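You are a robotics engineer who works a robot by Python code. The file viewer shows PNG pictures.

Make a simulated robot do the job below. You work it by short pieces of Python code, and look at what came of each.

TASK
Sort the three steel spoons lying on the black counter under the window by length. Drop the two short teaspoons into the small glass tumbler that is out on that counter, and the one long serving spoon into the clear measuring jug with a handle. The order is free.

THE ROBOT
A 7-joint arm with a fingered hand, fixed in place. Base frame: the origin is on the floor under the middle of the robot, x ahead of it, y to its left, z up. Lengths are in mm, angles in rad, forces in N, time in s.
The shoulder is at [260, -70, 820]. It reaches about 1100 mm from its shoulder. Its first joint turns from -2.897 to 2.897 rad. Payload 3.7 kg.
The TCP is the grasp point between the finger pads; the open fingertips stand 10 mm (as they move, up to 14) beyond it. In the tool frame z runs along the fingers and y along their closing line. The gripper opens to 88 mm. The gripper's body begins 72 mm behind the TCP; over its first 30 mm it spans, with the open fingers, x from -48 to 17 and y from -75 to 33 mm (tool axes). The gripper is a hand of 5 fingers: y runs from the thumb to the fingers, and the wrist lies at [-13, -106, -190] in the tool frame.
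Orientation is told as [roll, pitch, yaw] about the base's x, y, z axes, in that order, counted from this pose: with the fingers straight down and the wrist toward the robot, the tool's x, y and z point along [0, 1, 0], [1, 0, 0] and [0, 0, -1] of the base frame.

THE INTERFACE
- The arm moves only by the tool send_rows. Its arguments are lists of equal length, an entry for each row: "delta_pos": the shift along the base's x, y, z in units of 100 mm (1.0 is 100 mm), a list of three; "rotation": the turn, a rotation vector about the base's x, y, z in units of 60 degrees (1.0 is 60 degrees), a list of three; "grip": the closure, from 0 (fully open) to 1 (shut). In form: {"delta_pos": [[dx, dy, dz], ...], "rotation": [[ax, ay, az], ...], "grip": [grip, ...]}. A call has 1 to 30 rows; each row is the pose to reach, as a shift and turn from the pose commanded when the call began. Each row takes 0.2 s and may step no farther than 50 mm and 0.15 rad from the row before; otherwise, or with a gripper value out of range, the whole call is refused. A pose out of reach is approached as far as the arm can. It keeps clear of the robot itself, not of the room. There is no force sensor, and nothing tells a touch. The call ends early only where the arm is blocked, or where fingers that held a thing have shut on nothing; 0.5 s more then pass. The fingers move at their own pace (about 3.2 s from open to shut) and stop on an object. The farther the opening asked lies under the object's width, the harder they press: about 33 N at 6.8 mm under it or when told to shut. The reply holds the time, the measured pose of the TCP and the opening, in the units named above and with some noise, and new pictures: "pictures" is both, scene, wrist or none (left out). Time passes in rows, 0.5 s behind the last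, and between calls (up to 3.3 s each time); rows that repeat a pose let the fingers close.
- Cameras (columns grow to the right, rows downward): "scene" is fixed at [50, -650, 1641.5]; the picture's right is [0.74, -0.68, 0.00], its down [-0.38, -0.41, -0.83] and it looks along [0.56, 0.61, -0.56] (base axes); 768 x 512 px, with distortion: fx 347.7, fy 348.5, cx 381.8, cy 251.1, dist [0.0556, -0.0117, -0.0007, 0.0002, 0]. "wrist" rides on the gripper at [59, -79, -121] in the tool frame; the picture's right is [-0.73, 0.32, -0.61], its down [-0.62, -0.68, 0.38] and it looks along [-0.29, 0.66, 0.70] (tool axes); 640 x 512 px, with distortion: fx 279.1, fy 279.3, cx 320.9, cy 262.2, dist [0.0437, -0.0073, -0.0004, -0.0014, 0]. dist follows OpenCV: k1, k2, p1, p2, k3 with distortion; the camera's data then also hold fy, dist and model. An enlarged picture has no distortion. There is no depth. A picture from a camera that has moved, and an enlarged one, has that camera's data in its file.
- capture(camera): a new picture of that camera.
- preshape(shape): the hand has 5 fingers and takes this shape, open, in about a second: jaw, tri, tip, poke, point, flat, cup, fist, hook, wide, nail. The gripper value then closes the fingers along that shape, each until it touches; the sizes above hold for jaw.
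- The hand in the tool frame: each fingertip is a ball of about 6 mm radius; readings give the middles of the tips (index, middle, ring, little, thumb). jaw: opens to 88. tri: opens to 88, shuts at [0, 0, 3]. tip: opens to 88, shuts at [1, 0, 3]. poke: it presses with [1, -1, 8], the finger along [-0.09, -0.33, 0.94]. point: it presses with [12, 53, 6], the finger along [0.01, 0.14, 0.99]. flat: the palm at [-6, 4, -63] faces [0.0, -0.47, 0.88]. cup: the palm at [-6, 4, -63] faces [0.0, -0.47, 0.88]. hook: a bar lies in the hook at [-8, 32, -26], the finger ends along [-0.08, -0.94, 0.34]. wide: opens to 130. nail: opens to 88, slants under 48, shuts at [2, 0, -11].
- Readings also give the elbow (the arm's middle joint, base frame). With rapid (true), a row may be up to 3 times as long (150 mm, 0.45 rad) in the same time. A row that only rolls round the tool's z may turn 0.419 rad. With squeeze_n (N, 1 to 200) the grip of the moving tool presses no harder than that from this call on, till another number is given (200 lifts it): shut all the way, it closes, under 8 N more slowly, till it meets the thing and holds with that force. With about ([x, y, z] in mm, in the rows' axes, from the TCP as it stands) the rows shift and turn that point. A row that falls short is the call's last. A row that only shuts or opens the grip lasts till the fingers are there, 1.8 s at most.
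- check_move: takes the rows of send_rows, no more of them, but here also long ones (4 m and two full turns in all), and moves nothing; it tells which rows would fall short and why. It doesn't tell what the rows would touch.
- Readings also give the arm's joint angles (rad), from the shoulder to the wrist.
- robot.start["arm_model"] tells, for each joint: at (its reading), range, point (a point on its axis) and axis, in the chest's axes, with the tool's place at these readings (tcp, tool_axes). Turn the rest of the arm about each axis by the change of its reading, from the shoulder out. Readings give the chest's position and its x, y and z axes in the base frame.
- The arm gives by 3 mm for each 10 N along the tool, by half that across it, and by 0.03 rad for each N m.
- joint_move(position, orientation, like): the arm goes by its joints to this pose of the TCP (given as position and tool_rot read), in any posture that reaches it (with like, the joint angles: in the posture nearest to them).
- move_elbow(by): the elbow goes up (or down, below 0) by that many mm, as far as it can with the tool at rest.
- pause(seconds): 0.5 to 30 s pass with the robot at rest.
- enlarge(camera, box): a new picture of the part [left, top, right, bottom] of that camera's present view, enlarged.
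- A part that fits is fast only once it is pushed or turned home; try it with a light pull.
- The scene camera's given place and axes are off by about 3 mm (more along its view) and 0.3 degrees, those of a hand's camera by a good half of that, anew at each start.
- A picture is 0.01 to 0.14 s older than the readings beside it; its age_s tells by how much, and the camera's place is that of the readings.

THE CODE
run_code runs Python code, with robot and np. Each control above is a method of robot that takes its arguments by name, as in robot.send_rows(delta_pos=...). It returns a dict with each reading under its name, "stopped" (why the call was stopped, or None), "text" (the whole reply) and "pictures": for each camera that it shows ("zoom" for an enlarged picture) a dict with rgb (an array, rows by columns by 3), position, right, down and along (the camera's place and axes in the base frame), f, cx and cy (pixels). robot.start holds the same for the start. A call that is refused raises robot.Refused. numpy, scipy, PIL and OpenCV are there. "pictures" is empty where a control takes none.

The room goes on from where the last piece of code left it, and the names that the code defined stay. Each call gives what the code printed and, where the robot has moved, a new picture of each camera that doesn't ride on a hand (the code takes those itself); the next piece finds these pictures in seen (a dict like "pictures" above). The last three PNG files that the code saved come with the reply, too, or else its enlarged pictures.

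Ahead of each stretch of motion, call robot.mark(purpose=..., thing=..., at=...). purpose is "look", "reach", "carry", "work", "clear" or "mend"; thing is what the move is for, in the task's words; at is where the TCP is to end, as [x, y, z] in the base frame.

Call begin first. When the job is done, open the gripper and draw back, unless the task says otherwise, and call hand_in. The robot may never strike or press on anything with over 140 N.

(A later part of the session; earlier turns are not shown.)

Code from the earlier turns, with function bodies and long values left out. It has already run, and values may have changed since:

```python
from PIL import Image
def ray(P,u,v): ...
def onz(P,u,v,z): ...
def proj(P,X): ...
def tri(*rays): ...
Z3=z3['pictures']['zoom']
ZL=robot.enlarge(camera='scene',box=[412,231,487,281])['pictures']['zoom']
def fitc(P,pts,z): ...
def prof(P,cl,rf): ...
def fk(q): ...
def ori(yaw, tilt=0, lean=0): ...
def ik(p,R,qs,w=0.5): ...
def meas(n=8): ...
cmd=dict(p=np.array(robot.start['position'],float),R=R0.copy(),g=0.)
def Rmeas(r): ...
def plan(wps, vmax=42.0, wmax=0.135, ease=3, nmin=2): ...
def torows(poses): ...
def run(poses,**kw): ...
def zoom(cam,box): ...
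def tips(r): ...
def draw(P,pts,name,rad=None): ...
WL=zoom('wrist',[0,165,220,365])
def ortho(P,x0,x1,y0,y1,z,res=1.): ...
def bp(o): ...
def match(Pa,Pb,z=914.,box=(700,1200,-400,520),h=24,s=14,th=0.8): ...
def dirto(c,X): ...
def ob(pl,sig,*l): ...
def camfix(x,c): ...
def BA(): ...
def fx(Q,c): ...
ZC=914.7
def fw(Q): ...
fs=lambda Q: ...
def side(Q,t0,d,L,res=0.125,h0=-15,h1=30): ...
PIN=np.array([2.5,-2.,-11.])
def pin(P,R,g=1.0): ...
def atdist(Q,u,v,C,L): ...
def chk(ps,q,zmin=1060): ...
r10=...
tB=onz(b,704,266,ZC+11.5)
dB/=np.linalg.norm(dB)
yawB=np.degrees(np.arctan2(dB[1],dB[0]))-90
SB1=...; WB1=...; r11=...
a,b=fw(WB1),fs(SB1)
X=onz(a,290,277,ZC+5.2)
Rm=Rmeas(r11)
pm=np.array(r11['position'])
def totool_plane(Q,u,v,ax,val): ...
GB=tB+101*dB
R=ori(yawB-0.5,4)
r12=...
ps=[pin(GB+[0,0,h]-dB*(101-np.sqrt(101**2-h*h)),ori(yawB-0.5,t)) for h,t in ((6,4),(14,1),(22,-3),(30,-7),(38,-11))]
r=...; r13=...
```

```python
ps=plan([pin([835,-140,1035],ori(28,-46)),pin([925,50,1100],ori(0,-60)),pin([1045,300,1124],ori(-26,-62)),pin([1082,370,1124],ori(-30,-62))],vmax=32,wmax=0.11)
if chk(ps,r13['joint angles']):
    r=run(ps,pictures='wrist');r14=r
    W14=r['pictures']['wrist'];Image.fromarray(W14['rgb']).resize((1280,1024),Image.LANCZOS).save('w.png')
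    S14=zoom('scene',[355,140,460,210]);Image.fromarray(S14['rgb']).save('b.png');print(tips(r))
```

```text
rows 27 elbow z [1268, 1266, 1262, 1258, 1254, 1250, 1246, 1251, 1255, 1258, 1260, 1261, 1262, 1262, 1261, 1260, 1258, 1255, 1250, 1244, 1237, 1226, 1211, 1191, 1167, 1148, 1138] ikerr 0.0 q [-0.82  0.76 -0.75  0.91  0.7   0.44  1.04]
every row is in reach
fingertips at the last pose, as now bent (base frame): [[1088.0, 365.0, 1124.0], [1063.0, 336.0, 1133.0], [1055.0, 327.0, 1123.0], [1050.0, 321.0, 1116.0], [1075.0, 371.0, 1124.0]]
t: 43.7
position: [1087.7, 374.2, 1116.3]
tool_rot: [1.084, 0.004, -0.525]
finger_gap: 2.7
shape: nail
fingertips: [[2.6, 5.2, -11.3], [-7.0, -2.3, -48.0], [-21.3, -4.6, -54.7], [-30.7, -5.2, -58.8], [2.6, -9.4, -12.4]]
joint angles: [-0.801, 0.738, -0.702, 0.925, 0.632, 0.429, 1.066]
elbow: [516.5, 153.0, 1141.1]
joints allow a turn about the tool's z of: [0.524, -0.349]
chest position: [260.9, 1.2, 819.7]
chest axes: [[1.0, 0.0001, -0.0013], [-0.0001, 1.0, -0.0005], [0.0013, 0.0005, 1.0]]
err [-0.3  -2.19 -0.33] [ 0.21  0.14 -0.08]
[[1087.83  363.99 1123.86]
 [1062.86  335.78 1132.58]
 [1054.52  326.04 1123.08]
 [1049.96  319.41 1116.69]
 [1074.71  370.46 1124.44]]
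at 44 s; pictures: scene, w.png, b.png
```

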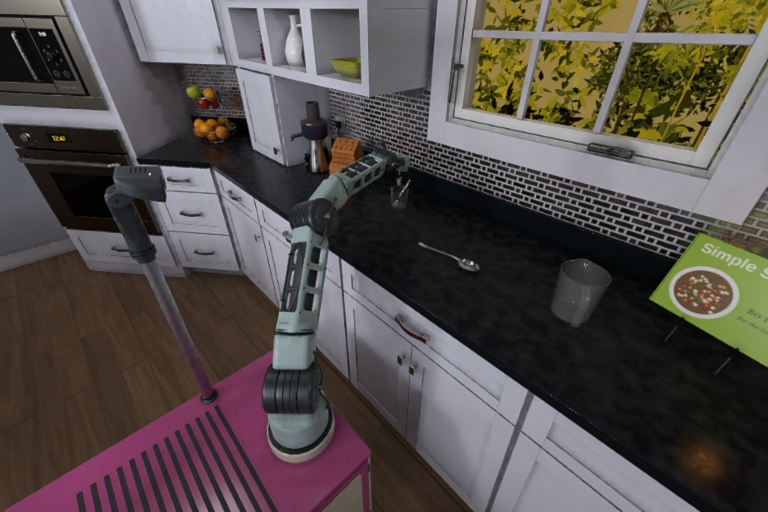

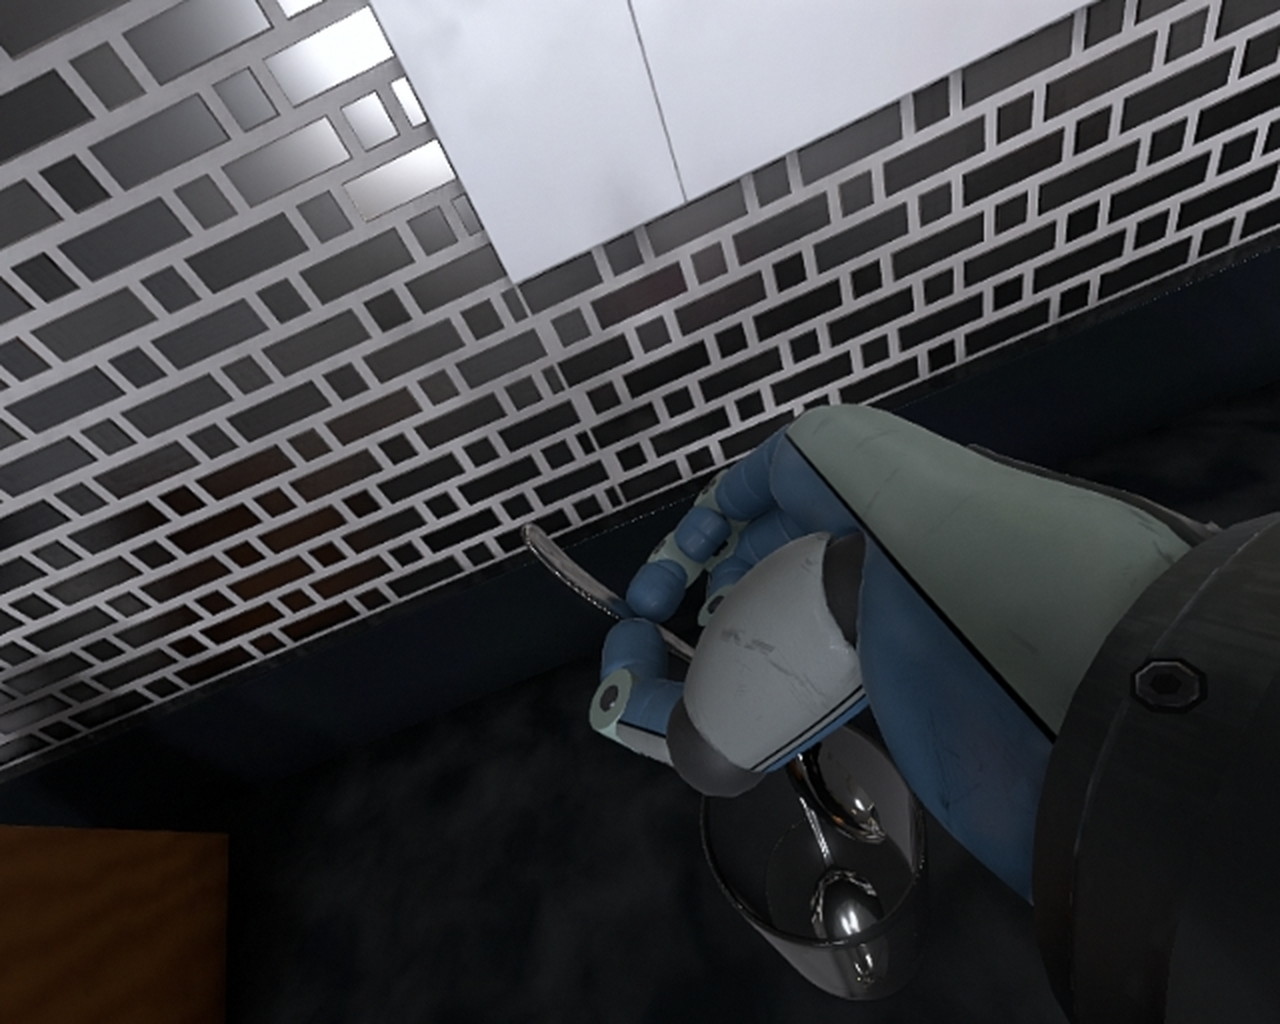

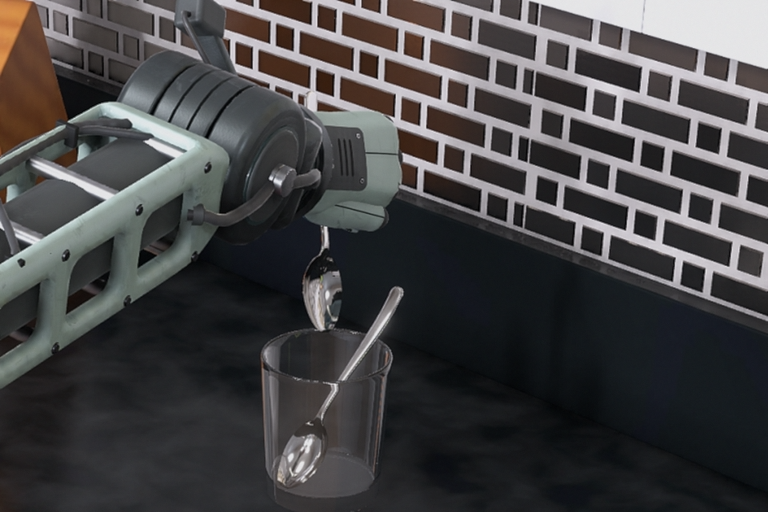

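```python
WZ=zoom('wrist',[330,350,510,494]);Image.fromarray(WZ['rgb']).save('a.png')
a,b=fw(W14),fs(S14)
tipB=tri(ray(a,882/2,838/2),ray(b,327,332));print('tipB',tipB,'endB',tri(ray(a,526/2,526/2),ray(b,312,90)))
a10=fw(r10['pictures']['wrist'])
tipA=tri(ray(a,868/2,984/2),ray(b,281,484),ray(a10,170/1.5,232/1.5));nkA=tri(ray(a,830/2,868/2),ray(b,319,419),ray(a10,308/1.5,355/1.5));print(tipA,nkA)
print(atdist(b,400,287,tipA[0],138.5), tipA[0]+(nkA[0]-tipA[0])*138.5/np.linalg.norm(nkA[0]-tipA[0]))
print(fitc(a,np.array([(699,820),(722,888),(780,935),(840,947),(905,912),(927,840),(905,775)])/2-.25,1006))
Rm=Rmeas(r14);pm=np.array(r14['position'])
H=np.array([[-46,25,-25],[-46,33,-32],[-40,8,-27],[-48,10,-70],[-48,-20,-100],[-30,30,-25],[-15,35,-28],[5,35,-35],[5,22,-12]])
print(pm+H@Rm.T);draw(b,pm+H@Rm.T,'b.png')
```

```text
tipB (array([1052.82,  329.04, 1034.34]), [1.96, 1.96]) endB (array([1090.94,  382.12, 1157.43]), [0.3, 0.3])
(array([1044.22,  352.98,  930.4 ]), [0.87, 0.6, 0.65]) (array([1071.54,  349.38,  967.09]), [1.15, 0.91, 1.42])
[array([1112.27,  324.89, 1047.72]), array([1134.02,  344.91, 1035.54])] [1126.7   342.11 1041.14]
(array([1077.43,  349.24,   39.38]), np.float64(0.9034963545394561))
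[[1087.37  323.99 1087.24]
 [1091.21  314.62 1090.48]
 [1073.2   333.39 1093.55]
 [1054.06  296.24 1106.58]
 [1014.86  288.3  1120.74]
 [1095.5   327.93 1101.36]
 [1102.06  329.17 1116.  ]
 [1103.73  331.87 1136.95]
 [1102.63  356.   1126.24]]
at 44 s; pictures: a.png, b.png
```

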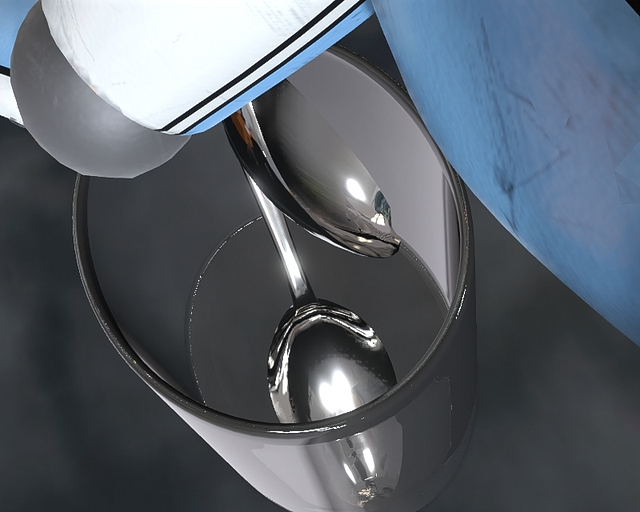

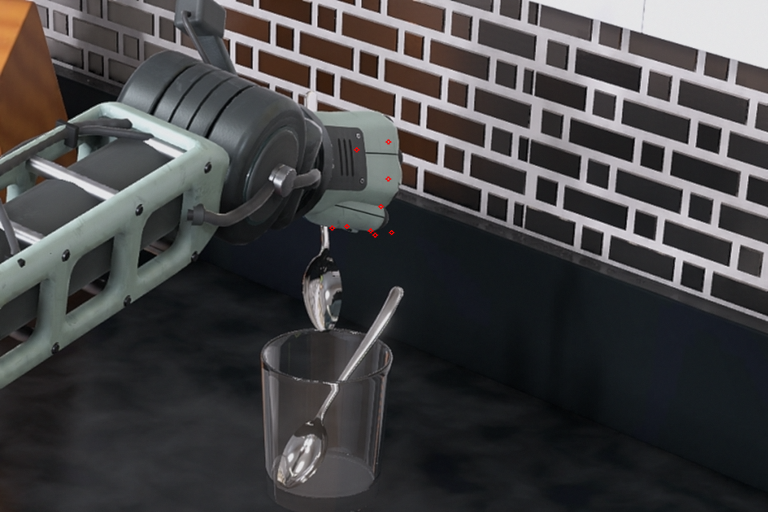

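```python
cmd['p']=cmd['p']+[-0.4,-1.5,-0.3]
TB=Rm.T@(tipB[0]-pm)
def at(Pt,P,R,g=1.0): return (np.array(P,float)-R@Pt,R,g)
ps=plan([at(TB,[1064,358,1015],ori(-42,-66)),at(TB,[1065,362,959],ori(-50,-68))],vmax=18,wmax=0.08)
for p,R,g in ps[1:]:
    hh=p+H@R.T;A0=np.array([1071.5,349.4,967]);A1=np.array([1134,345,1036.]);AA=A0+np.linspace(0,1,30)[:,None]*(A1-A0)
    print(p+R@TB,p+R@PIN,'hand low',hh[:,2].min().round(),'to A',np.linalg.norm(hh[:,None]-AA,axis=2).min().round())
if chk(ps,r14['joint angles']):
    robot.mark(purpose='carry',thing='second teaspoon',at=ps[-1][0].tolist())
    r=run(ps);r15=r
    Image.fromarray(zoom('scene',[365,165,437,213])['rgb']).save('b.png')
    Image.fromarray(zoom('wrist',[240,240,580,512])['rgb']).save('a.png')
```

```text
[1058.36  341.94 1030.52] [1088.4   377.11 1120.94] hand low 1084.0 to A 65.0
[1062.46  352.28 1022.9 ] [1093.63  383.4  1114.42] hand low 1077.0 to A 57.0
[1064.2   358.6  1012.55] [1096.19  385.67 1105.07] hand low 1066.0 to A 50.0
[1064.95  361.23  994.53] [1097.44  385.64 1087.61] hand low 1048.0 to A 39.0
[1065.15  362.21  976.69] [1097.9   384.69 1070.16] hand low 1031.0 to A 27.0
[1065.09  362.2   964.88] [1097.95  383.54 1058.58] hand low 1019.0 to A 20.0
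[1065.  362.  959.] [1097.91  382.8  1052.8 ] hand low 1013.0 to A 17.0
rows 8 elbow z [1137, 1126, 1108, 1093, 1079, 1068, 1060, 1056] ikerr 0.0 q [-1.04  1.01 -1.21  0.97  0.56  0.39  1.7 ]
every row is in reach
fingertips at the last pose, as now bent (base frame): [[1102.0, 378.0, 1053.0], [1069.0, 358.0, 1058.0], [1059.0, 353.0, 1047.0], [1053.0, 349.0, 1039.0], [1092.0, 387.0, 1053.0]]
at 44 s; pictures: scene
```

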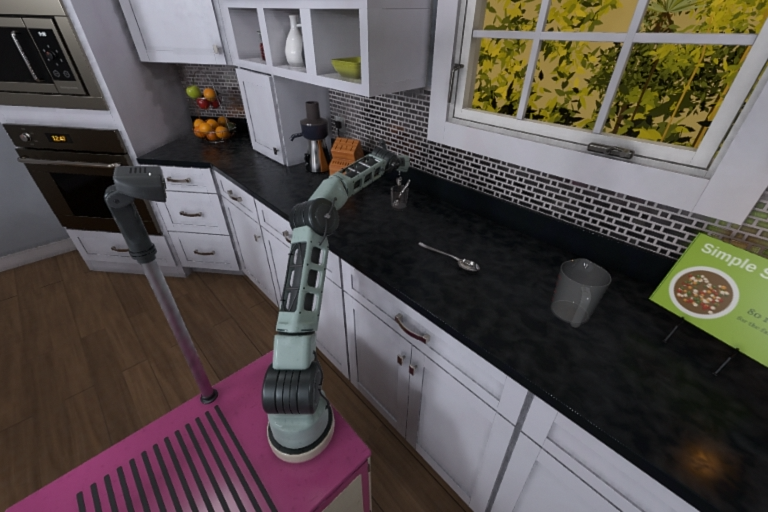

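```python
robot.mark(purpose='carry',thing='second teaspoon',at=ps[-1][0].tolist())
r=run(ps);r15=r
Image.fromarray(zoom('scene',[365,165,437,213])['rgb']).save('b.png')
Image.fromarray(zoom('wrist',[240,240,580,512])['rgb']).save('a.png')
```

```text
t: 45.8
position: [1105.0, 385.8, 1045.9]
tool_rot: [1.187, 0.006, -0.87]
finger_gap: 2.4
shape: nail
fingertips: [[2.6, 5.2, -11.3], [-7.0, -2.3, -48.0], [-21.3, -4.6, -54.7], [-30.7, -5.2, -58.8], [2.6, -9.4, -12.4]]
joint angles: [-1.04, 0.997, -1.201, 0.977, 0.548, 0.384, 1.709]
elbow: [495.5, 255.0, 1063.5]
joints allow a turn about the tool's z of: [0.873, -3.142]
chest position: [260.8, 1.4, 819.7]
chest axes: [[1.0, 0.0001, -0.0013], [-0.0001, 1.0, -0.0008], [0.0013, 0.0008, 1.0]]
err [-1.29 -1.43 -0.46] [0.27 0.21 0.15]
at 46 s; pictures: scene, b.png, a.png
```

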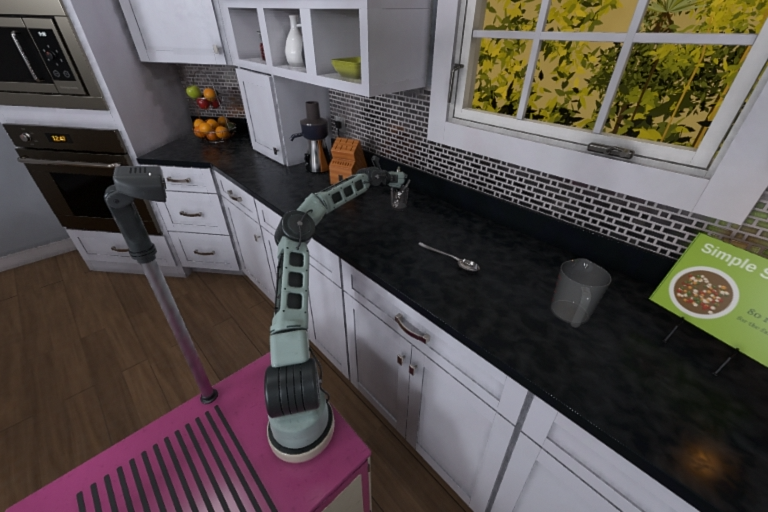

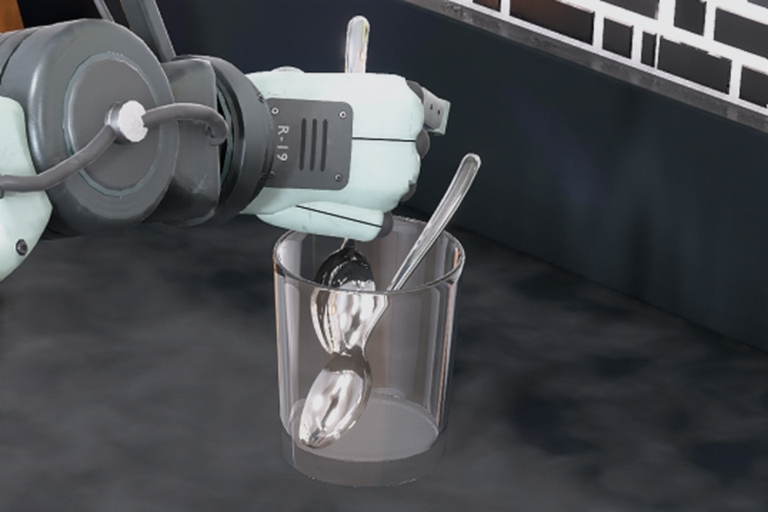

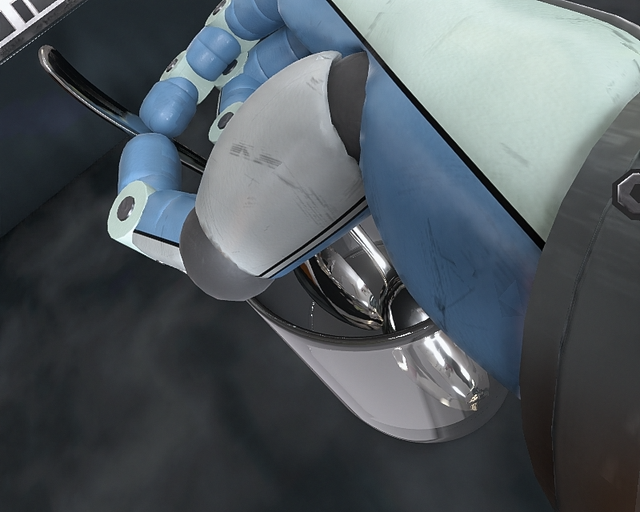

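```python
robot.mark(purpose='clear',thing='second teaspoon',at=cmd['p'].tolist())
r=run([(cmd['p'],cmd['R'],0.74)]);r16=r
Image.fromarray(zoom('scene',[365,165,437,213])['rgb']).save('b.png')
Image.fromarray(zoom('wrist',[240,240,580,512])['rgb']).save('a.png')
b=fs(ZL)
hL=onz(fx(WL,'w1'),348,43,ZC+5);print(tri(ray(fx(WL,'w1'),348,43),ray(b,70,121)),hL)
clL=np.array([(150,162),(200,180),(250,199),(300,217),(350,235),(400,254),(440,272),(480,294)],float)
def along(Qw,pts):
    for p in pts: print(p,min(((tri(ray(Qw,*p),ray(b,u,np.interp(u,clL[:,0],clL[:,1]))),u) for u in np.arange(150,480)),key=lambda t:t[0][1][0]))
along(fw(WB1),[(418,1),(432,25),(445,50)])
print(onz(fx(WL,'w1'),200,232,ZC+4),onz(fx(WL,'w1'),40,425,ZC+8))
prof(b,clL,[(250,245),(325,295),(390,345),(450,373)])
for h in (16,19,22):print(h,onz(b,686,396,ZC+h),onz(b,482,295,ZC+h))
```

```text
t: 47.3
position: [1105.0, 385.5, 1046.0]
tool_rot: [1.185, 0.006, -0.87]
finger_gap: 23.0
shape: nail
fingertips: [[2.3, 17.6, -11.2], [-6.5, -3.3, -39.8], [-20.6, -5.2, -48.5], [-31.0, -7.9, -53.3], [1.9, -18.6, -10.4]]
joint angles: [-1.038, 0.995, -1.201, 0.977, 0.548, 0.386, 1.707]
elbow: [495.5, 255.0, 1063.5]
joints allow a turn about the tool's z of: [0.873, -3.142]
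chest position: [260.8, 1.3, 819.7]
chest axes: [[1.0, 0.0, -0.0013], [0.0, 1.0, -0.0008], [0.0013, 0.0008, 1.0]]
err [-1.29 -1.73 -0.36] [0.2  0.3  0.15]
(array([920.9 ,  85.79, 916.44]), [0.34, 0.34]) [921.46  83.86 919.7 ]
(418, 1) ((array([922.36, -62.  , 932.02]), [0.02, 0.02]), np.int64(389))
(432, 25) ((array([920.53, -75.24, 934.71]), [0.01, 0.01]), np.int64(417))
(445, 50) ((array([919.14, -88.06, 936.46]), [0.01, 0.01]), np.int64(445))
[921.16  23.26 918.7 ] [920.89 -20.58 922.7 ]
(250, 245) ((array([920.84,  -3.63, 924.36]), [0.05, 0.05]), np.float64(255.0))
(325, 295) ((array([921.82, -38.  , 929.02]), [0.01, 0.01]), np.float64(333.0))
(390, 345) ((array([920.77, -68.69, 934.06]), [0.04, 0.04]), np.float64(402.0))
(450, 373) ((array([922.52, -93.58, 933.57]), [0.01, 0.01]), np.float64(463.0))
16 [ 928.91 -180.07  930.7 ] [925.89 -99.49 930.7 ]
19 [ 925.21 -182.05  933.7 ] [ 922.2  -101.81  933.7 ]
22 [ 921.51 -184.04  936.7 ] [ 918.51 -104.14  936.7 ]
at 47 s; pictures: scene, b.png, a.png
```

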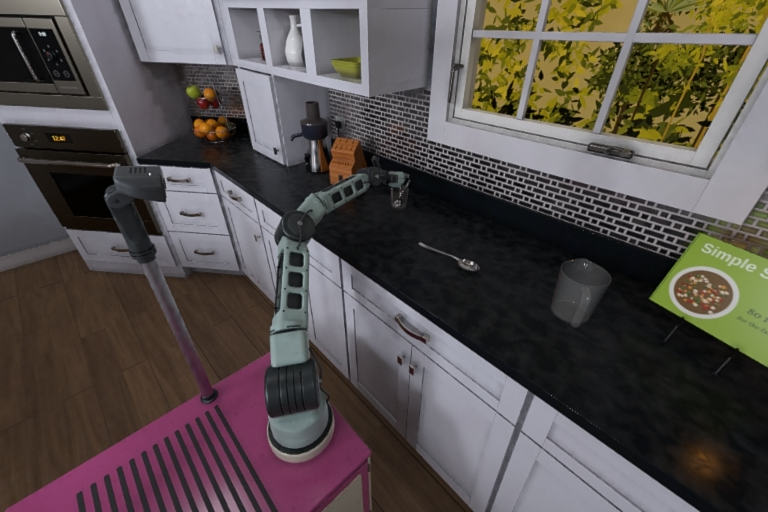

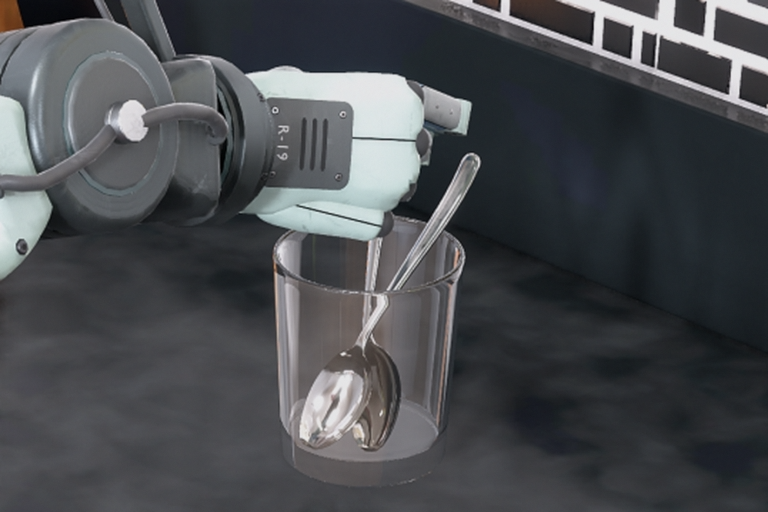

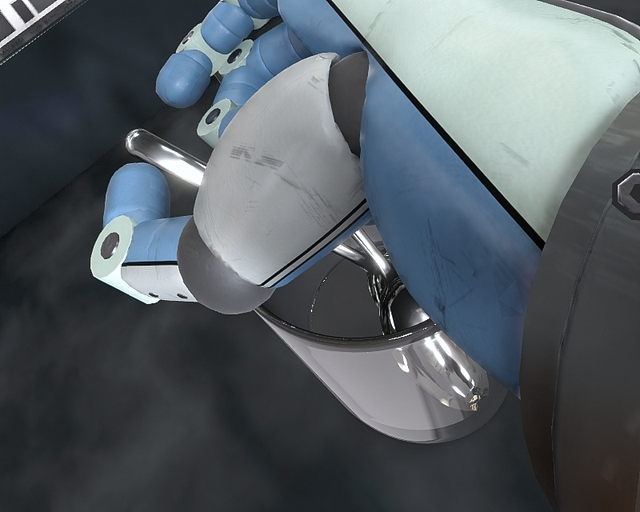

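```python
tL=np.array([921.3,-184,936.7]);dL=np.array([0,1.,0])
Image.fromarray(np.vstack([side(fs(ZL),tL,dL,270,res=0.2,h0=-10,h1=40),side(fx(WL,'w1'),tL,dL,270,res=0.2,h0=-10,h1=40)])).save('c.png')
o=ortho(fx(WL,'w1'),900,945,-40,95,ZC+5,0.2).mean(2)
for y in (-10,10,20,30,50):
    w=np.where(o[int((y+40)/0.2)]>130)[0];print(y,900+w.min()*.2,900+w.max()*.2)
cmd['p']=cmd['p']+[-0.5,-0.3,0]
C=cmd['p']+cmd['R']@PIN;R=cmd['R']
GL=np.array([921.2,20,919.5])
ps=plan([pin(C+[-35,-24,35],R,0.74),pin([1000,290,1100],ori(-38,-50),0.72),pin([GL[0],GL[1]+15,1000],ori(-2,-2),0.70),pin([GL[0],GL[1],ZC+45],ori(0,3),0.70)])
if chk(ps,r16['joint angles'],1040):
    robot.mark(purpose='reach',thing='serving spoon',at=[GL[0],GL[1],909])
    r=run(ps);r17=r
    WL1=zoom('wrist',[120,180,460,452]);draw(fw(WL1),tips(r)[[0,4]],'a.png',6)
    SL1=zoom('scene',[365,170,515,270]);Image.fromarray(SL1['rgb']).save('b.png');print(tips(r))
```

```text
-10 913.6 926.4
10 913.4 927.8
20 913.4 928.6
30 913.2 929.2
50 913.2 929.8
rows 15 elbow z [1068, 1089, 1131, 1169, 1195, 1214, 1230, 1242, 1250, 1256, 1258, 1258, 1255, 1253, 1251] ikerr 0.0 q [-0.69  0.33 -0.68  1.69  0.2   0.55 -0.05]
every row is in reach
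fingertips at the last pose, as now bent (base frame): [[941.0, 20.0, 960.0], [920.0, 12.0, 989.0], [918.0, -1.0, 998.0], [915.0, -11.0, 1003.0], [905.0, 20.0, 960.0]]
t: 51.5
position: [922.5, 17.7, 950.0]
tool_rot: [-0.051, 0.004, -0.004]
finger_gap: 26.2
shape: nail
fingertips: [[1.0, 18.8, -10.7], [-6.5, -3.3, -39.8], [-20.9, -5.8, -46.9], [-30.7, -7.1, -51.9], [2.3, -20.0, -10.6]]
joint angles: [-0.698, 0.328, -0.695, 1.688, 0.202, 0.562, -0.049]
elbow: [417.8, 25.8, 1250.2]
joints allow a turn about the tool's z of: [2.443, -2.618]
chest position: [260.7, 0.7, 819.8]
chest axes: [[1.0, 0.0, -0.0011], [0.0, 1.0, 0.0001], [0.0011, -0.0001, 1.0]]
err [-0.7   0.77  1.15] [ 0.08  0.23 -0.23]
[[ 941.35   19.17  960.56]
 [ 919.34   13.25  990.09]
 [ 916.82   -0.76  997.93]
 [ 915.5   -10.29 1003.43]
 [ 902.55   20.62  960.55]]
at 52 s; pictures: scene, c.png, a.png, b.png
```

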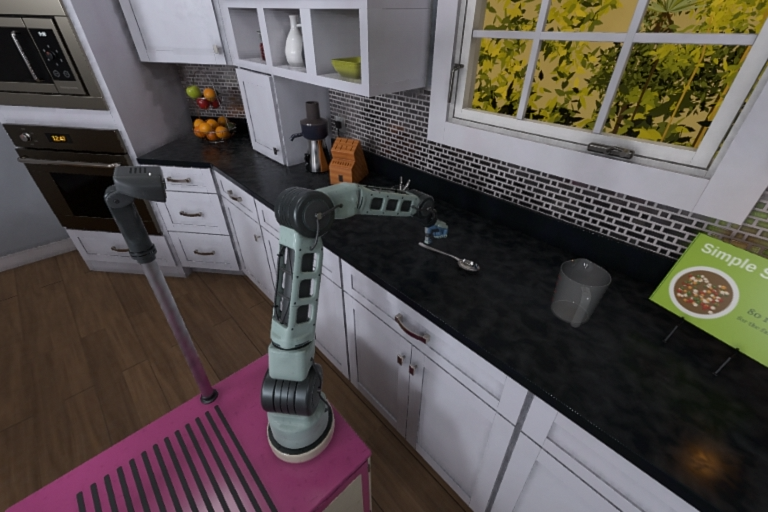

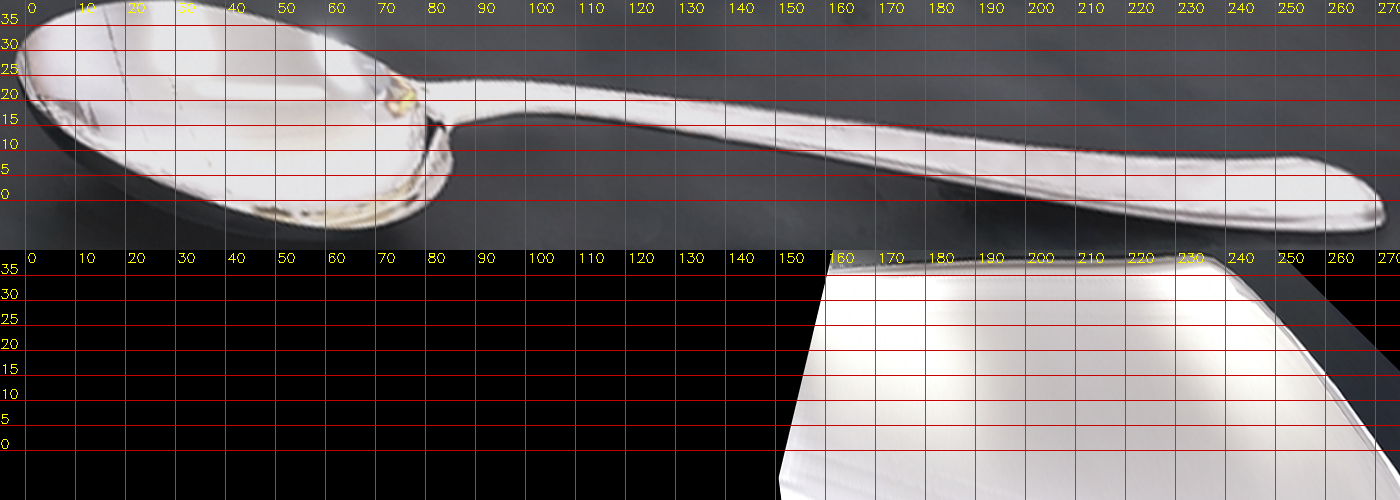

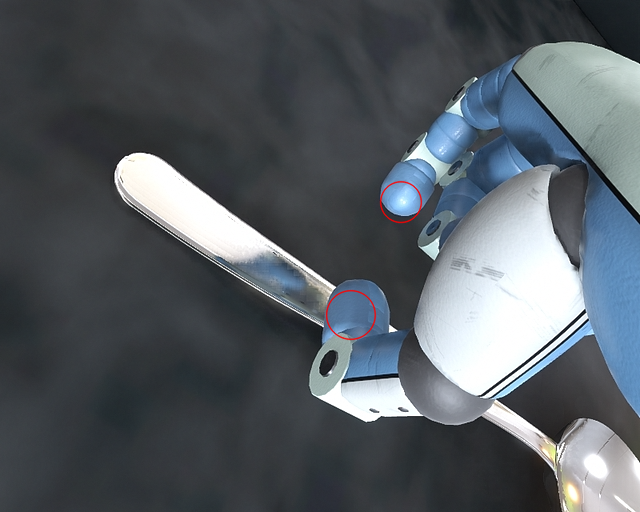

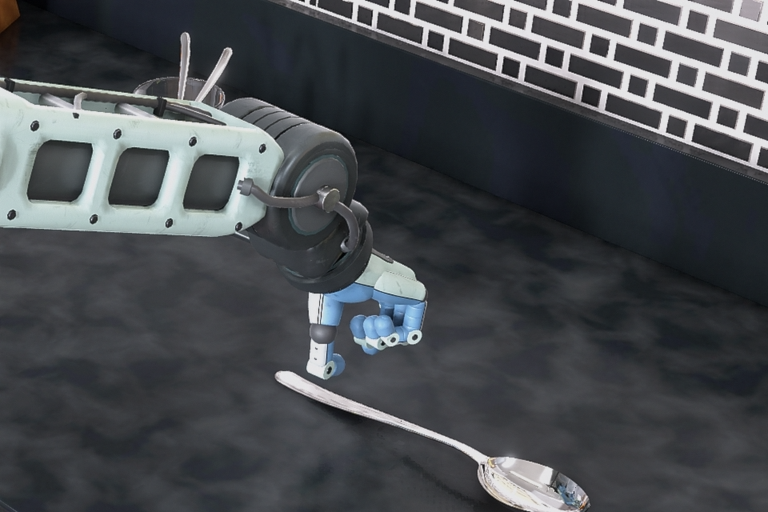

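```python
a=fw(WL1);e1,e2=onz(a,320,274,ZC+7),onz(a,305,317,ZC+5);print(e1,e2)
xc=(e1[0]+e2[0])/2
assert abs(xc-921.2)<3
cmd['p']=cmd['p']+[-0.5,0.4,0.6]
GL=np.array([(xc+921.2)/2-0.5,16,919.4]);R=ori(0,4)
ps=plan([pin(GL,R,0.70)],vmax=14,ease=2)
robot.mark(purpose='reach',thing='serving spoon',at=ps[-1][0].tolist())
r=run(ps)
if not r['stopped']:
    Image.fromarray(zoom('wrist',[160,190,440,414])['rgb']).save('c.png')
    r=run([(cmd['p'],cmd['R'],1.0)],squeeze_n=7);r18=r
    Image.fromarray(zoom('wrist',[160,190,440,414])['rgb']).save('a.png')
    Image.fromarray(zoom('scene',[405,222,489,278])['rgb']).save('b.png');print(tips(r))
```

```text
[928.31  14.5  921.7 ] [914.09  11.87 919.7 ]
t: 52.8
position: [924.0, 13.6, 909.4]
tool_rot: [-0.068, 0.0, -0.005]
finger_gap: 26.2
shape: nail
fingertips: [[1.0, 18.8, -10.7], [-6.5, -3.3, -39.8], [-20.9, -5.8, -46.9], [-30.7, -7.1, -51.9], [2.3, -20.0, -10.6]]
joint angles: [-0.677, 0.356, -0.67, 1.749, 0.213, 0.473, -0.066]
elbow: [428.2, 30.8, 1246.0]
joints allow a turn about the tool's z of: [2.443, -2.793]
chest position: [260.7, 0.7, 819.8]
chest axes: [[1.0, 0.0, -0.0012], [0.0, 1.0, 0.0], [0.0012, 0.0, 1.0]]
err [1.3  0.86 0.8 ] [ 0.1  -0.   -0.29]
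t: 54.3
position: [923.8, 13.3, 911.4]
tool_rot: [-0.066, 0.0, -0.005]
finger_gap: 10.8
shape: nail
fingertips: [[3.1, 9.0, -10.6], [-6.5, -3.2, -44.2], [-21.5, -5.4, -50.2], [-30.2, -5.2, -54.9], [2.1, -12.9, -11.8]]
joint angles: [-0.679, 0.356, -0.672, 1.747, 0.213, 0.473, -0.065]
elbow: [428.2, 30.8, 1246.0]
joints allow a turn about the tool's z of: [2.443, -2.793]
chest position: [260.7, 0.7, 819.8]
chest axes: [[1.0, 0.0, -0.0011], [0.0, 1.0, 0.0], [0.0011, 0.0, 1.0]]
err [1.1  0.56 2.8 ] [ 0.22 -0.   -0.29]
[[932.82  17.05 921.77]
 [920.58   9.75 955.93]
 [918.31  -4.82 962.91]
 [918.47 -13.19 968.17]
 [910.91  16.24 923.04]]
at 54 s; pictures: scene, c.png, a.png, b.png
```

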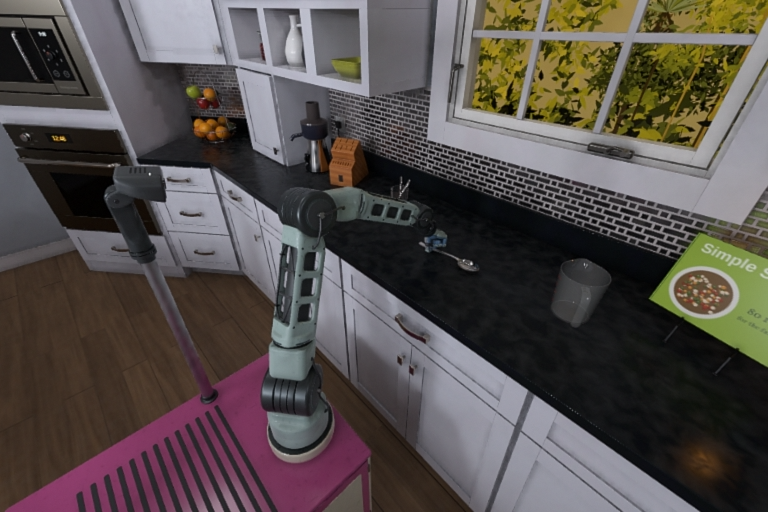

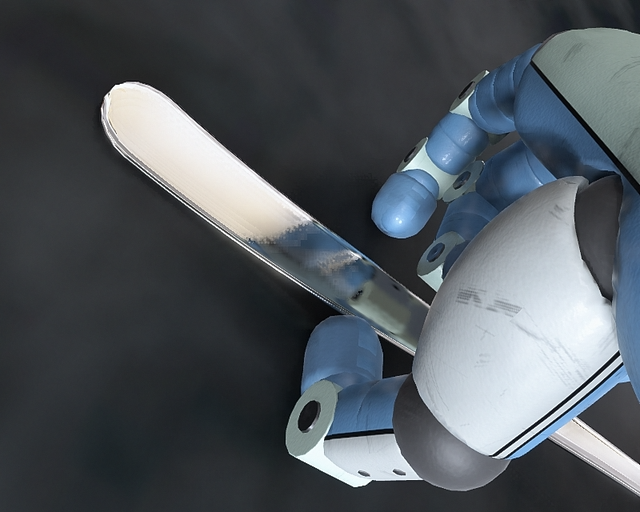

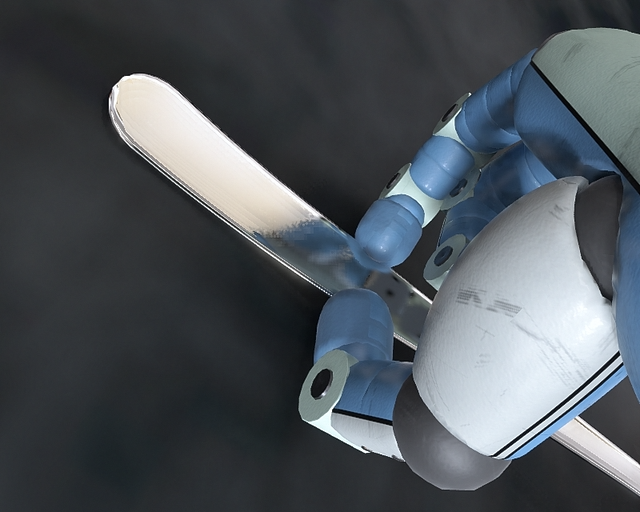

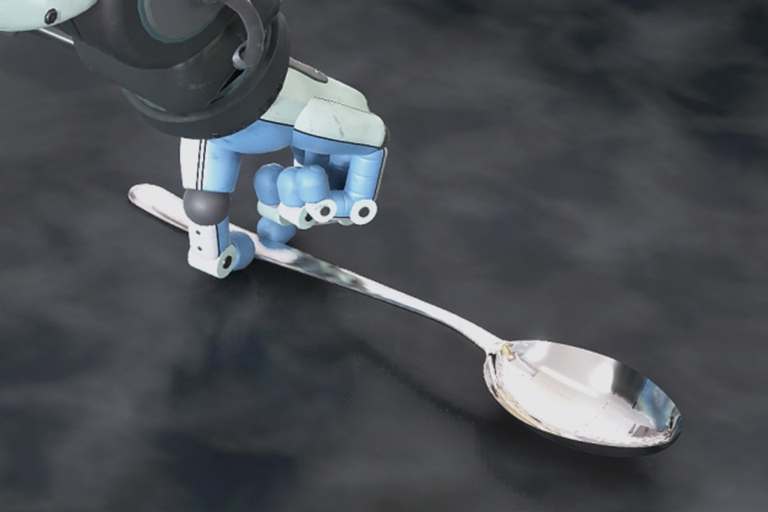

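```python
robot.mark(purpose='carry',thing='serving spoon',at=[985,-455,1120])
x=GL[0]
first=[pin(GL+[0,-0.3*i,h],ori(0,t)) for i,(h,t) in enumerate(((6,4),(14,2),(22,0)))]
sv=dict(cmd);cmd.update(p=first[-1][0],R=first[-1][1])
rest=plan([pin([x,11,ZC+48],ori(0,-7)),pin([x,-15,ZC+105],ori(0,-25)),pin([x,-60,ZC+156],ori(0,-43)),pin([x,-118,ZC+195],ori(0,-57)),pin([x,-155,ZC+225],ori(-3,-62))],vmax=22,wmax=0.11,ease=2)
cmd.update(sv);ps=first+rest
if chk(ps,r18['joint angles']):
    r=run(ps);r19=r
    W19=zoom('wrist',[140,130,600,498]);Image.fromarray(W19['rgb']).save('a.png')
    S19=zoom('scene',[385,175,550,285]);Image.fromarray(S19['rgb']).save('b.png');print(tips(r))
```

```text
rows 17 elbow z [1246, 1249, 1251, 1253, 1257, 1259, 1261, 1261, 1261, 1260, 1258, 1256, 1253, 1250, 1248, 1247, 1247] ikerr 0.0 q [ 0.11  0.34 -0.43  1.45  1.36  1.3  -0.41]
every row is in reach
fingertips at the last pose, as now bent (base frame): [[932.0, -155.0, 1139.0], [919.0, -189.0, 1147.0], [915.0, -200.0, 1137.0], [914.0, -209.0, 1131.0], [910.0, -156.0, 1139.0]]
t: 58.2
position: [923.7, -146.9, 1132.0]
tool_rot: [1.083, 0.005, -0.057]
finger_gap: 8.0
shape: nail
fingertips: [[2.5, 7.7, -10.8], [-7.0, -2.8, -45.6], [-21.0, -5.5, -53.4], [-31.2, -6.1, -57.8], [2.0, -14.5, -11.9]]
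joint angles: [0.11, 0.339, -0.419, 1.449, 1.36, 1.293, -0.4]
elbow: [446.2, -106.5, 1244.4]
joints allow a turn about the tool's z of: [1.571, -2.269]
chest position: [261.7, -1.5, 819.4]
chest axes: [[1.0, 0.0, -0.0012], [0.0, 1.0, 0.0006], [0.0012, -0.0006, 1.0]]
err [ 0.56 -0.32 -0.33] [ 0.07  0.28 -0.27]
[[ 930.95 -155.7  1139.23]
 [ 918.5  -190.24 1147.2 ]
 [ 914.99 -203.51 1138.5 ]
 [ 913.87 -212.13 1131.56]
 [ 908.71 -155.64 1139.42]]
at 58 s; pictures: scene, a.png, b.png
```

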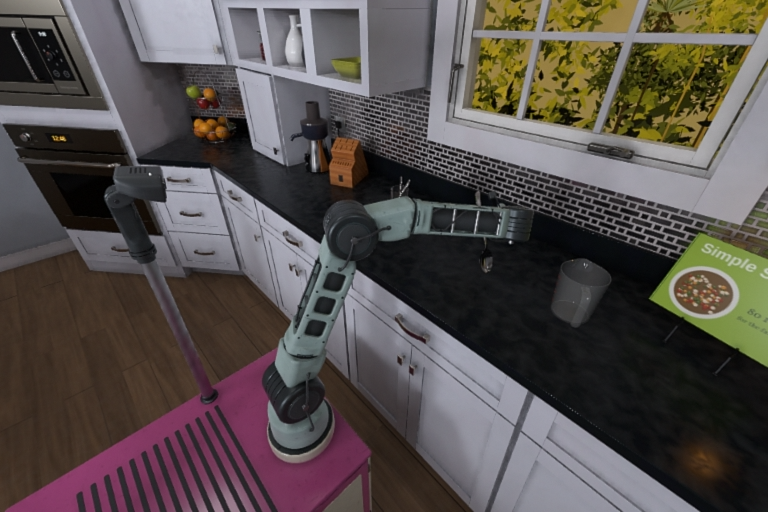

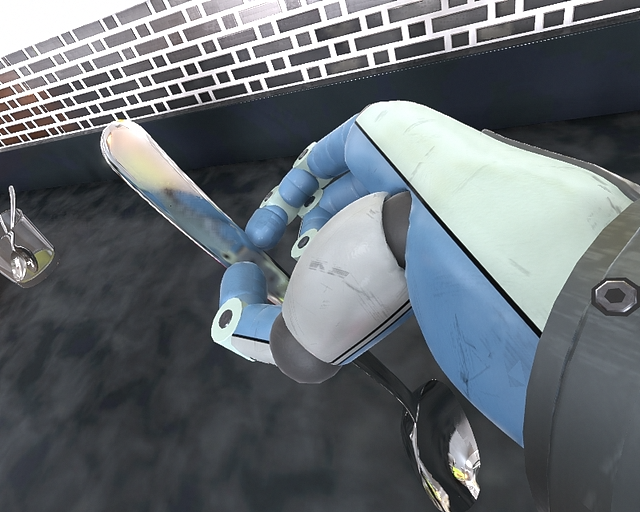

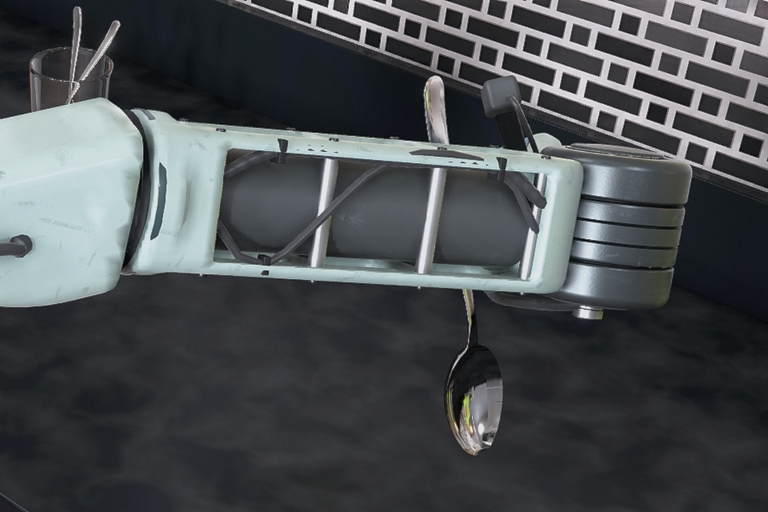

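```python
a,b=fw(W19),fs(S19);Rm=Rmeas(r19);pm=np.array(r19['position']);C=pm+Rm@PIN
print('neck',tri(ray(a,414,402),ray(b,473,343)),'end',tri(ray(a,110,124),ray(b,435,76)),tri(ray(a,468,520),ray(b,476,455)))
cand=atdist(b,476,455,C,200);print(cand)
tipL=tri(ray(a,468,520),ray(b,476,455))[0];print(tipL-C,np.linalg.norm(tipL-C))
z3=fs(Z3);base=fitc(z3,[(226,355),(240,388),(280,422),(335,443),(400,446),(430,430)],ZC);print(base)
for z in (1056,1058,1060):print(z,fitc(z3,[(284,128),(300,165),(350,203),(420,229),(480,238),(540,225),(561,192),(545,155),(510,127),(305,96)],z))
JUG=base[0][:2];TL=Rm.T@(tipL-pm)
Rj=ori(-55,-66)
ps=plan([at(TL,[930,-280,1040],ori(-20,-64)),at(TL,[950,-370,1082],ori(-40,-66)),at(TL,[JUG[0]-12,JUG[1]-9,1084],Rj)],vmax=26,wmax=0.09)
for p,R,g in ps:print(p+R@TL,p)
ok=chk(ps,r19['joint angles'])
```

```text
neck (array([ 921.79, -195.14, 1025.91]), [1.42, 1.42]) end (array([ 928.76, -126.39, 1198.38]), [0.03, 0.03]) (array([ 897.24, -218.89,  956.83]), [5.53, 5.53])
[array([ 795.7 , -276.25, 1041.33]), array([ 908.45, -219.4 ,  950.35])]
[ -24.02  -63.57 -182.55] 194.78591941685477
(array([ 970.28, -463.9 ,   50.22]), np.float64(0.4397009234658853))
1056 (array([ 974.14, -463.04,   60.16]), np.float64(0.5554625765566854))
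1058 (array([ 970.99, -463.69,   59.95]), np.float64(0.5535652764792189))
1060 (array([ 967.84, -464.33,   59.75]), np.float64(0.5516679761359313))
[ 900.24 -221.8   963.41] [ 926.74 -150.33 1138.79]
[ 904.86 -228.06  975.76] [ 933.81 -158.36 1151.46]
[ 911.58 -238.57  993.53] [ 944.13 -171.74 1169.72]
[ 917.97 -250.45 1010.2 ] [ 954.05 -186.78 1186.87]
[ 923.99 -263.75 1025.46] [ 963.51 -203.56 1202.61]
[ 929.51 -278.53 1038.86] [ 972.39 -222.18 1216.49]
[ 934.29 -294.34 1050.64] [ 980.41 -242.27 1228.77]
[ 938.66 -311.07 1061.5 ] [ 987.55 -263.25 1240.09]
[ 942.69 -328.66 1070.9 ] [ 993.99 -285.17 1249.91]
[ 946.33 -347.07 1078.06] [ 999.79 -308.13 1257.49]
[ 949.46 -366.17 1081.81] [1004.83 -332.11 1261.65]
[ 951.94 -387.1  1082.61] [1009.1  -356.6  1262.53]
[ 954.16 -408.46 1083.21] [1012.92 -381.18 1263.13]
[ 956.04 -429.88 1083.65] [1016.2  -405.84 1263.57]
[ 957.44 -451.36 1083.91] [1018.81 -430.59 1263.83]
[ 958.07 -465.71 1083.99] [1020.13 -447.12 1263.91]
[ 958.28 -472.9  1084.  ] [1020.65 -455.4  1263.92]
rows 17 elbow z [1247, 1246, 1244, 1241, 1238, 1235, 1232, 1228, 1224, 1219, 1214, 1208, 1200, 1192, 1183, 1177, 1173] ikerr 0.0 q [ 0.36  0.65 -0.69  0.72  1.3   0.96  0.4 ]
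every row is in reach
fingertips at the last pose, as now bent (base frame): [[1019.0, -467.0, 1270.0], [983.0, -479.0, 1276.0], [972.0, -484.0, 1266.0], [965.0, -488.0, 1258.0], [1006.0, -449.0, 1270.0]]
at 58 s; pictures: scene
```

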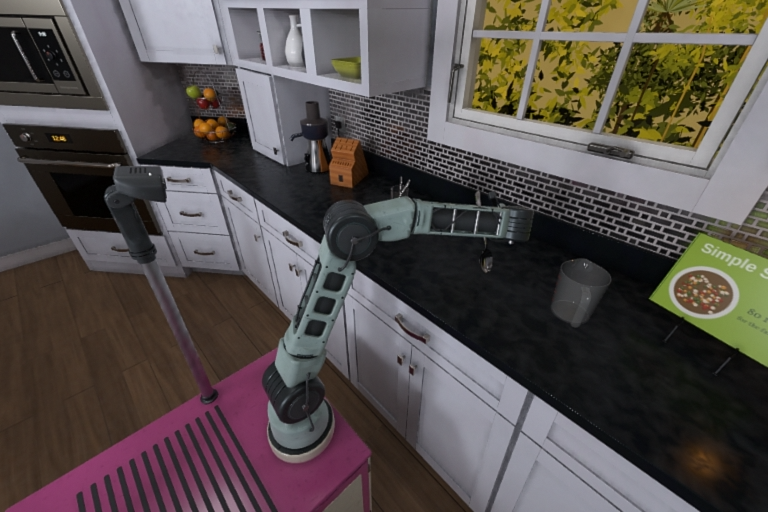

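```python
TL=Rm.T@(cand[1]-pm)
Rj=ori(-62,-66)
ps=plan([at(TL,[930,-280,1040],ori(-22,-64)),at(TL,[948,-370,1082],ori(-44,-66)),at(TL,[JUG[0]-15,JUG[1]-5,1084],Rj)],vmax=26,wmax=0.09)
if chk(ps,r19['joint angles']):
    r=run(ps,pictures='wrist');r20=r
    W20=r['pictures']['wrist'];Image.fromarray(W20['rgb']).resize((1280,1024),Image.LANCZOS).save('w.png')
    S20=zoom('scene',[490,180,715,330]);Image.fromarray(S20['rgb']).save('b.png');print(tips(r))
    print(proj(fs(S20),np.array(r['position'])+Rmeas(r)@TL))
```

```text
rows 17 elbow z [1247, 1247, 1247, 1246, 1245, 1243, 1241, 1238, 1234, 1230, 1226, 1221, 1216, 1209, 1201, 1196, 1193] ikerr 0.0 q [ 0.25  0.58 -0.75  0.84  1.21  0.84  0.47]
every row is in reach
fingertips at the last pose, as now bent (base frame): [[1010.0, -461.0, 1277.0], [973.0, -468.0, 1282.0], [962.0, -472.0, 1272.0], [954.0, -475.0, 1265.0], [1000.0, -442.0, 1276.0]]
t: 62.6
position: [1013.8, -448.8, 1270.7]
tool_rot: [1.154, 0.0, -1.084]
finger_gap: 8.0
shape: nail
fingertips: [[2.5, 7.7, -10.8], [-7.0, -2.8, -45.6], [-21.0, -5.5, -53.4], [-31.2, -6.1, -57.8], [1.7, -12.2, -11.1]]
joint angles: [0.26, 0.574, -0.728, 0.845, 1.187, 0.831, 0.48]
elbow: [524.9, -172.1, 1196.0]
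joints allow a turn about the tool's z of: [0.524, -1.745]
chest position: [261.7, -1.7, 819.4]
chest axes: [[1.0, 0.0, -0.0013], [0.0, 1.0, 0.0008], [0.0013, -0.0008, 1.0]]
err [0.26 0.65 0.39] [ 0.06 -0.11 -0.11]
[[1009.57 -459.75 1277.36]
 [ 973.13 -467.16 1282.76]
 [ 960.56 -470.76 1273.12]
 [ 953.07 -474.04 1265.57]
 [ 999.73 -442.44 1276.75]]
[[344.86 299.12]]
at 63 s; pictures: scene, w.png, b.png
```

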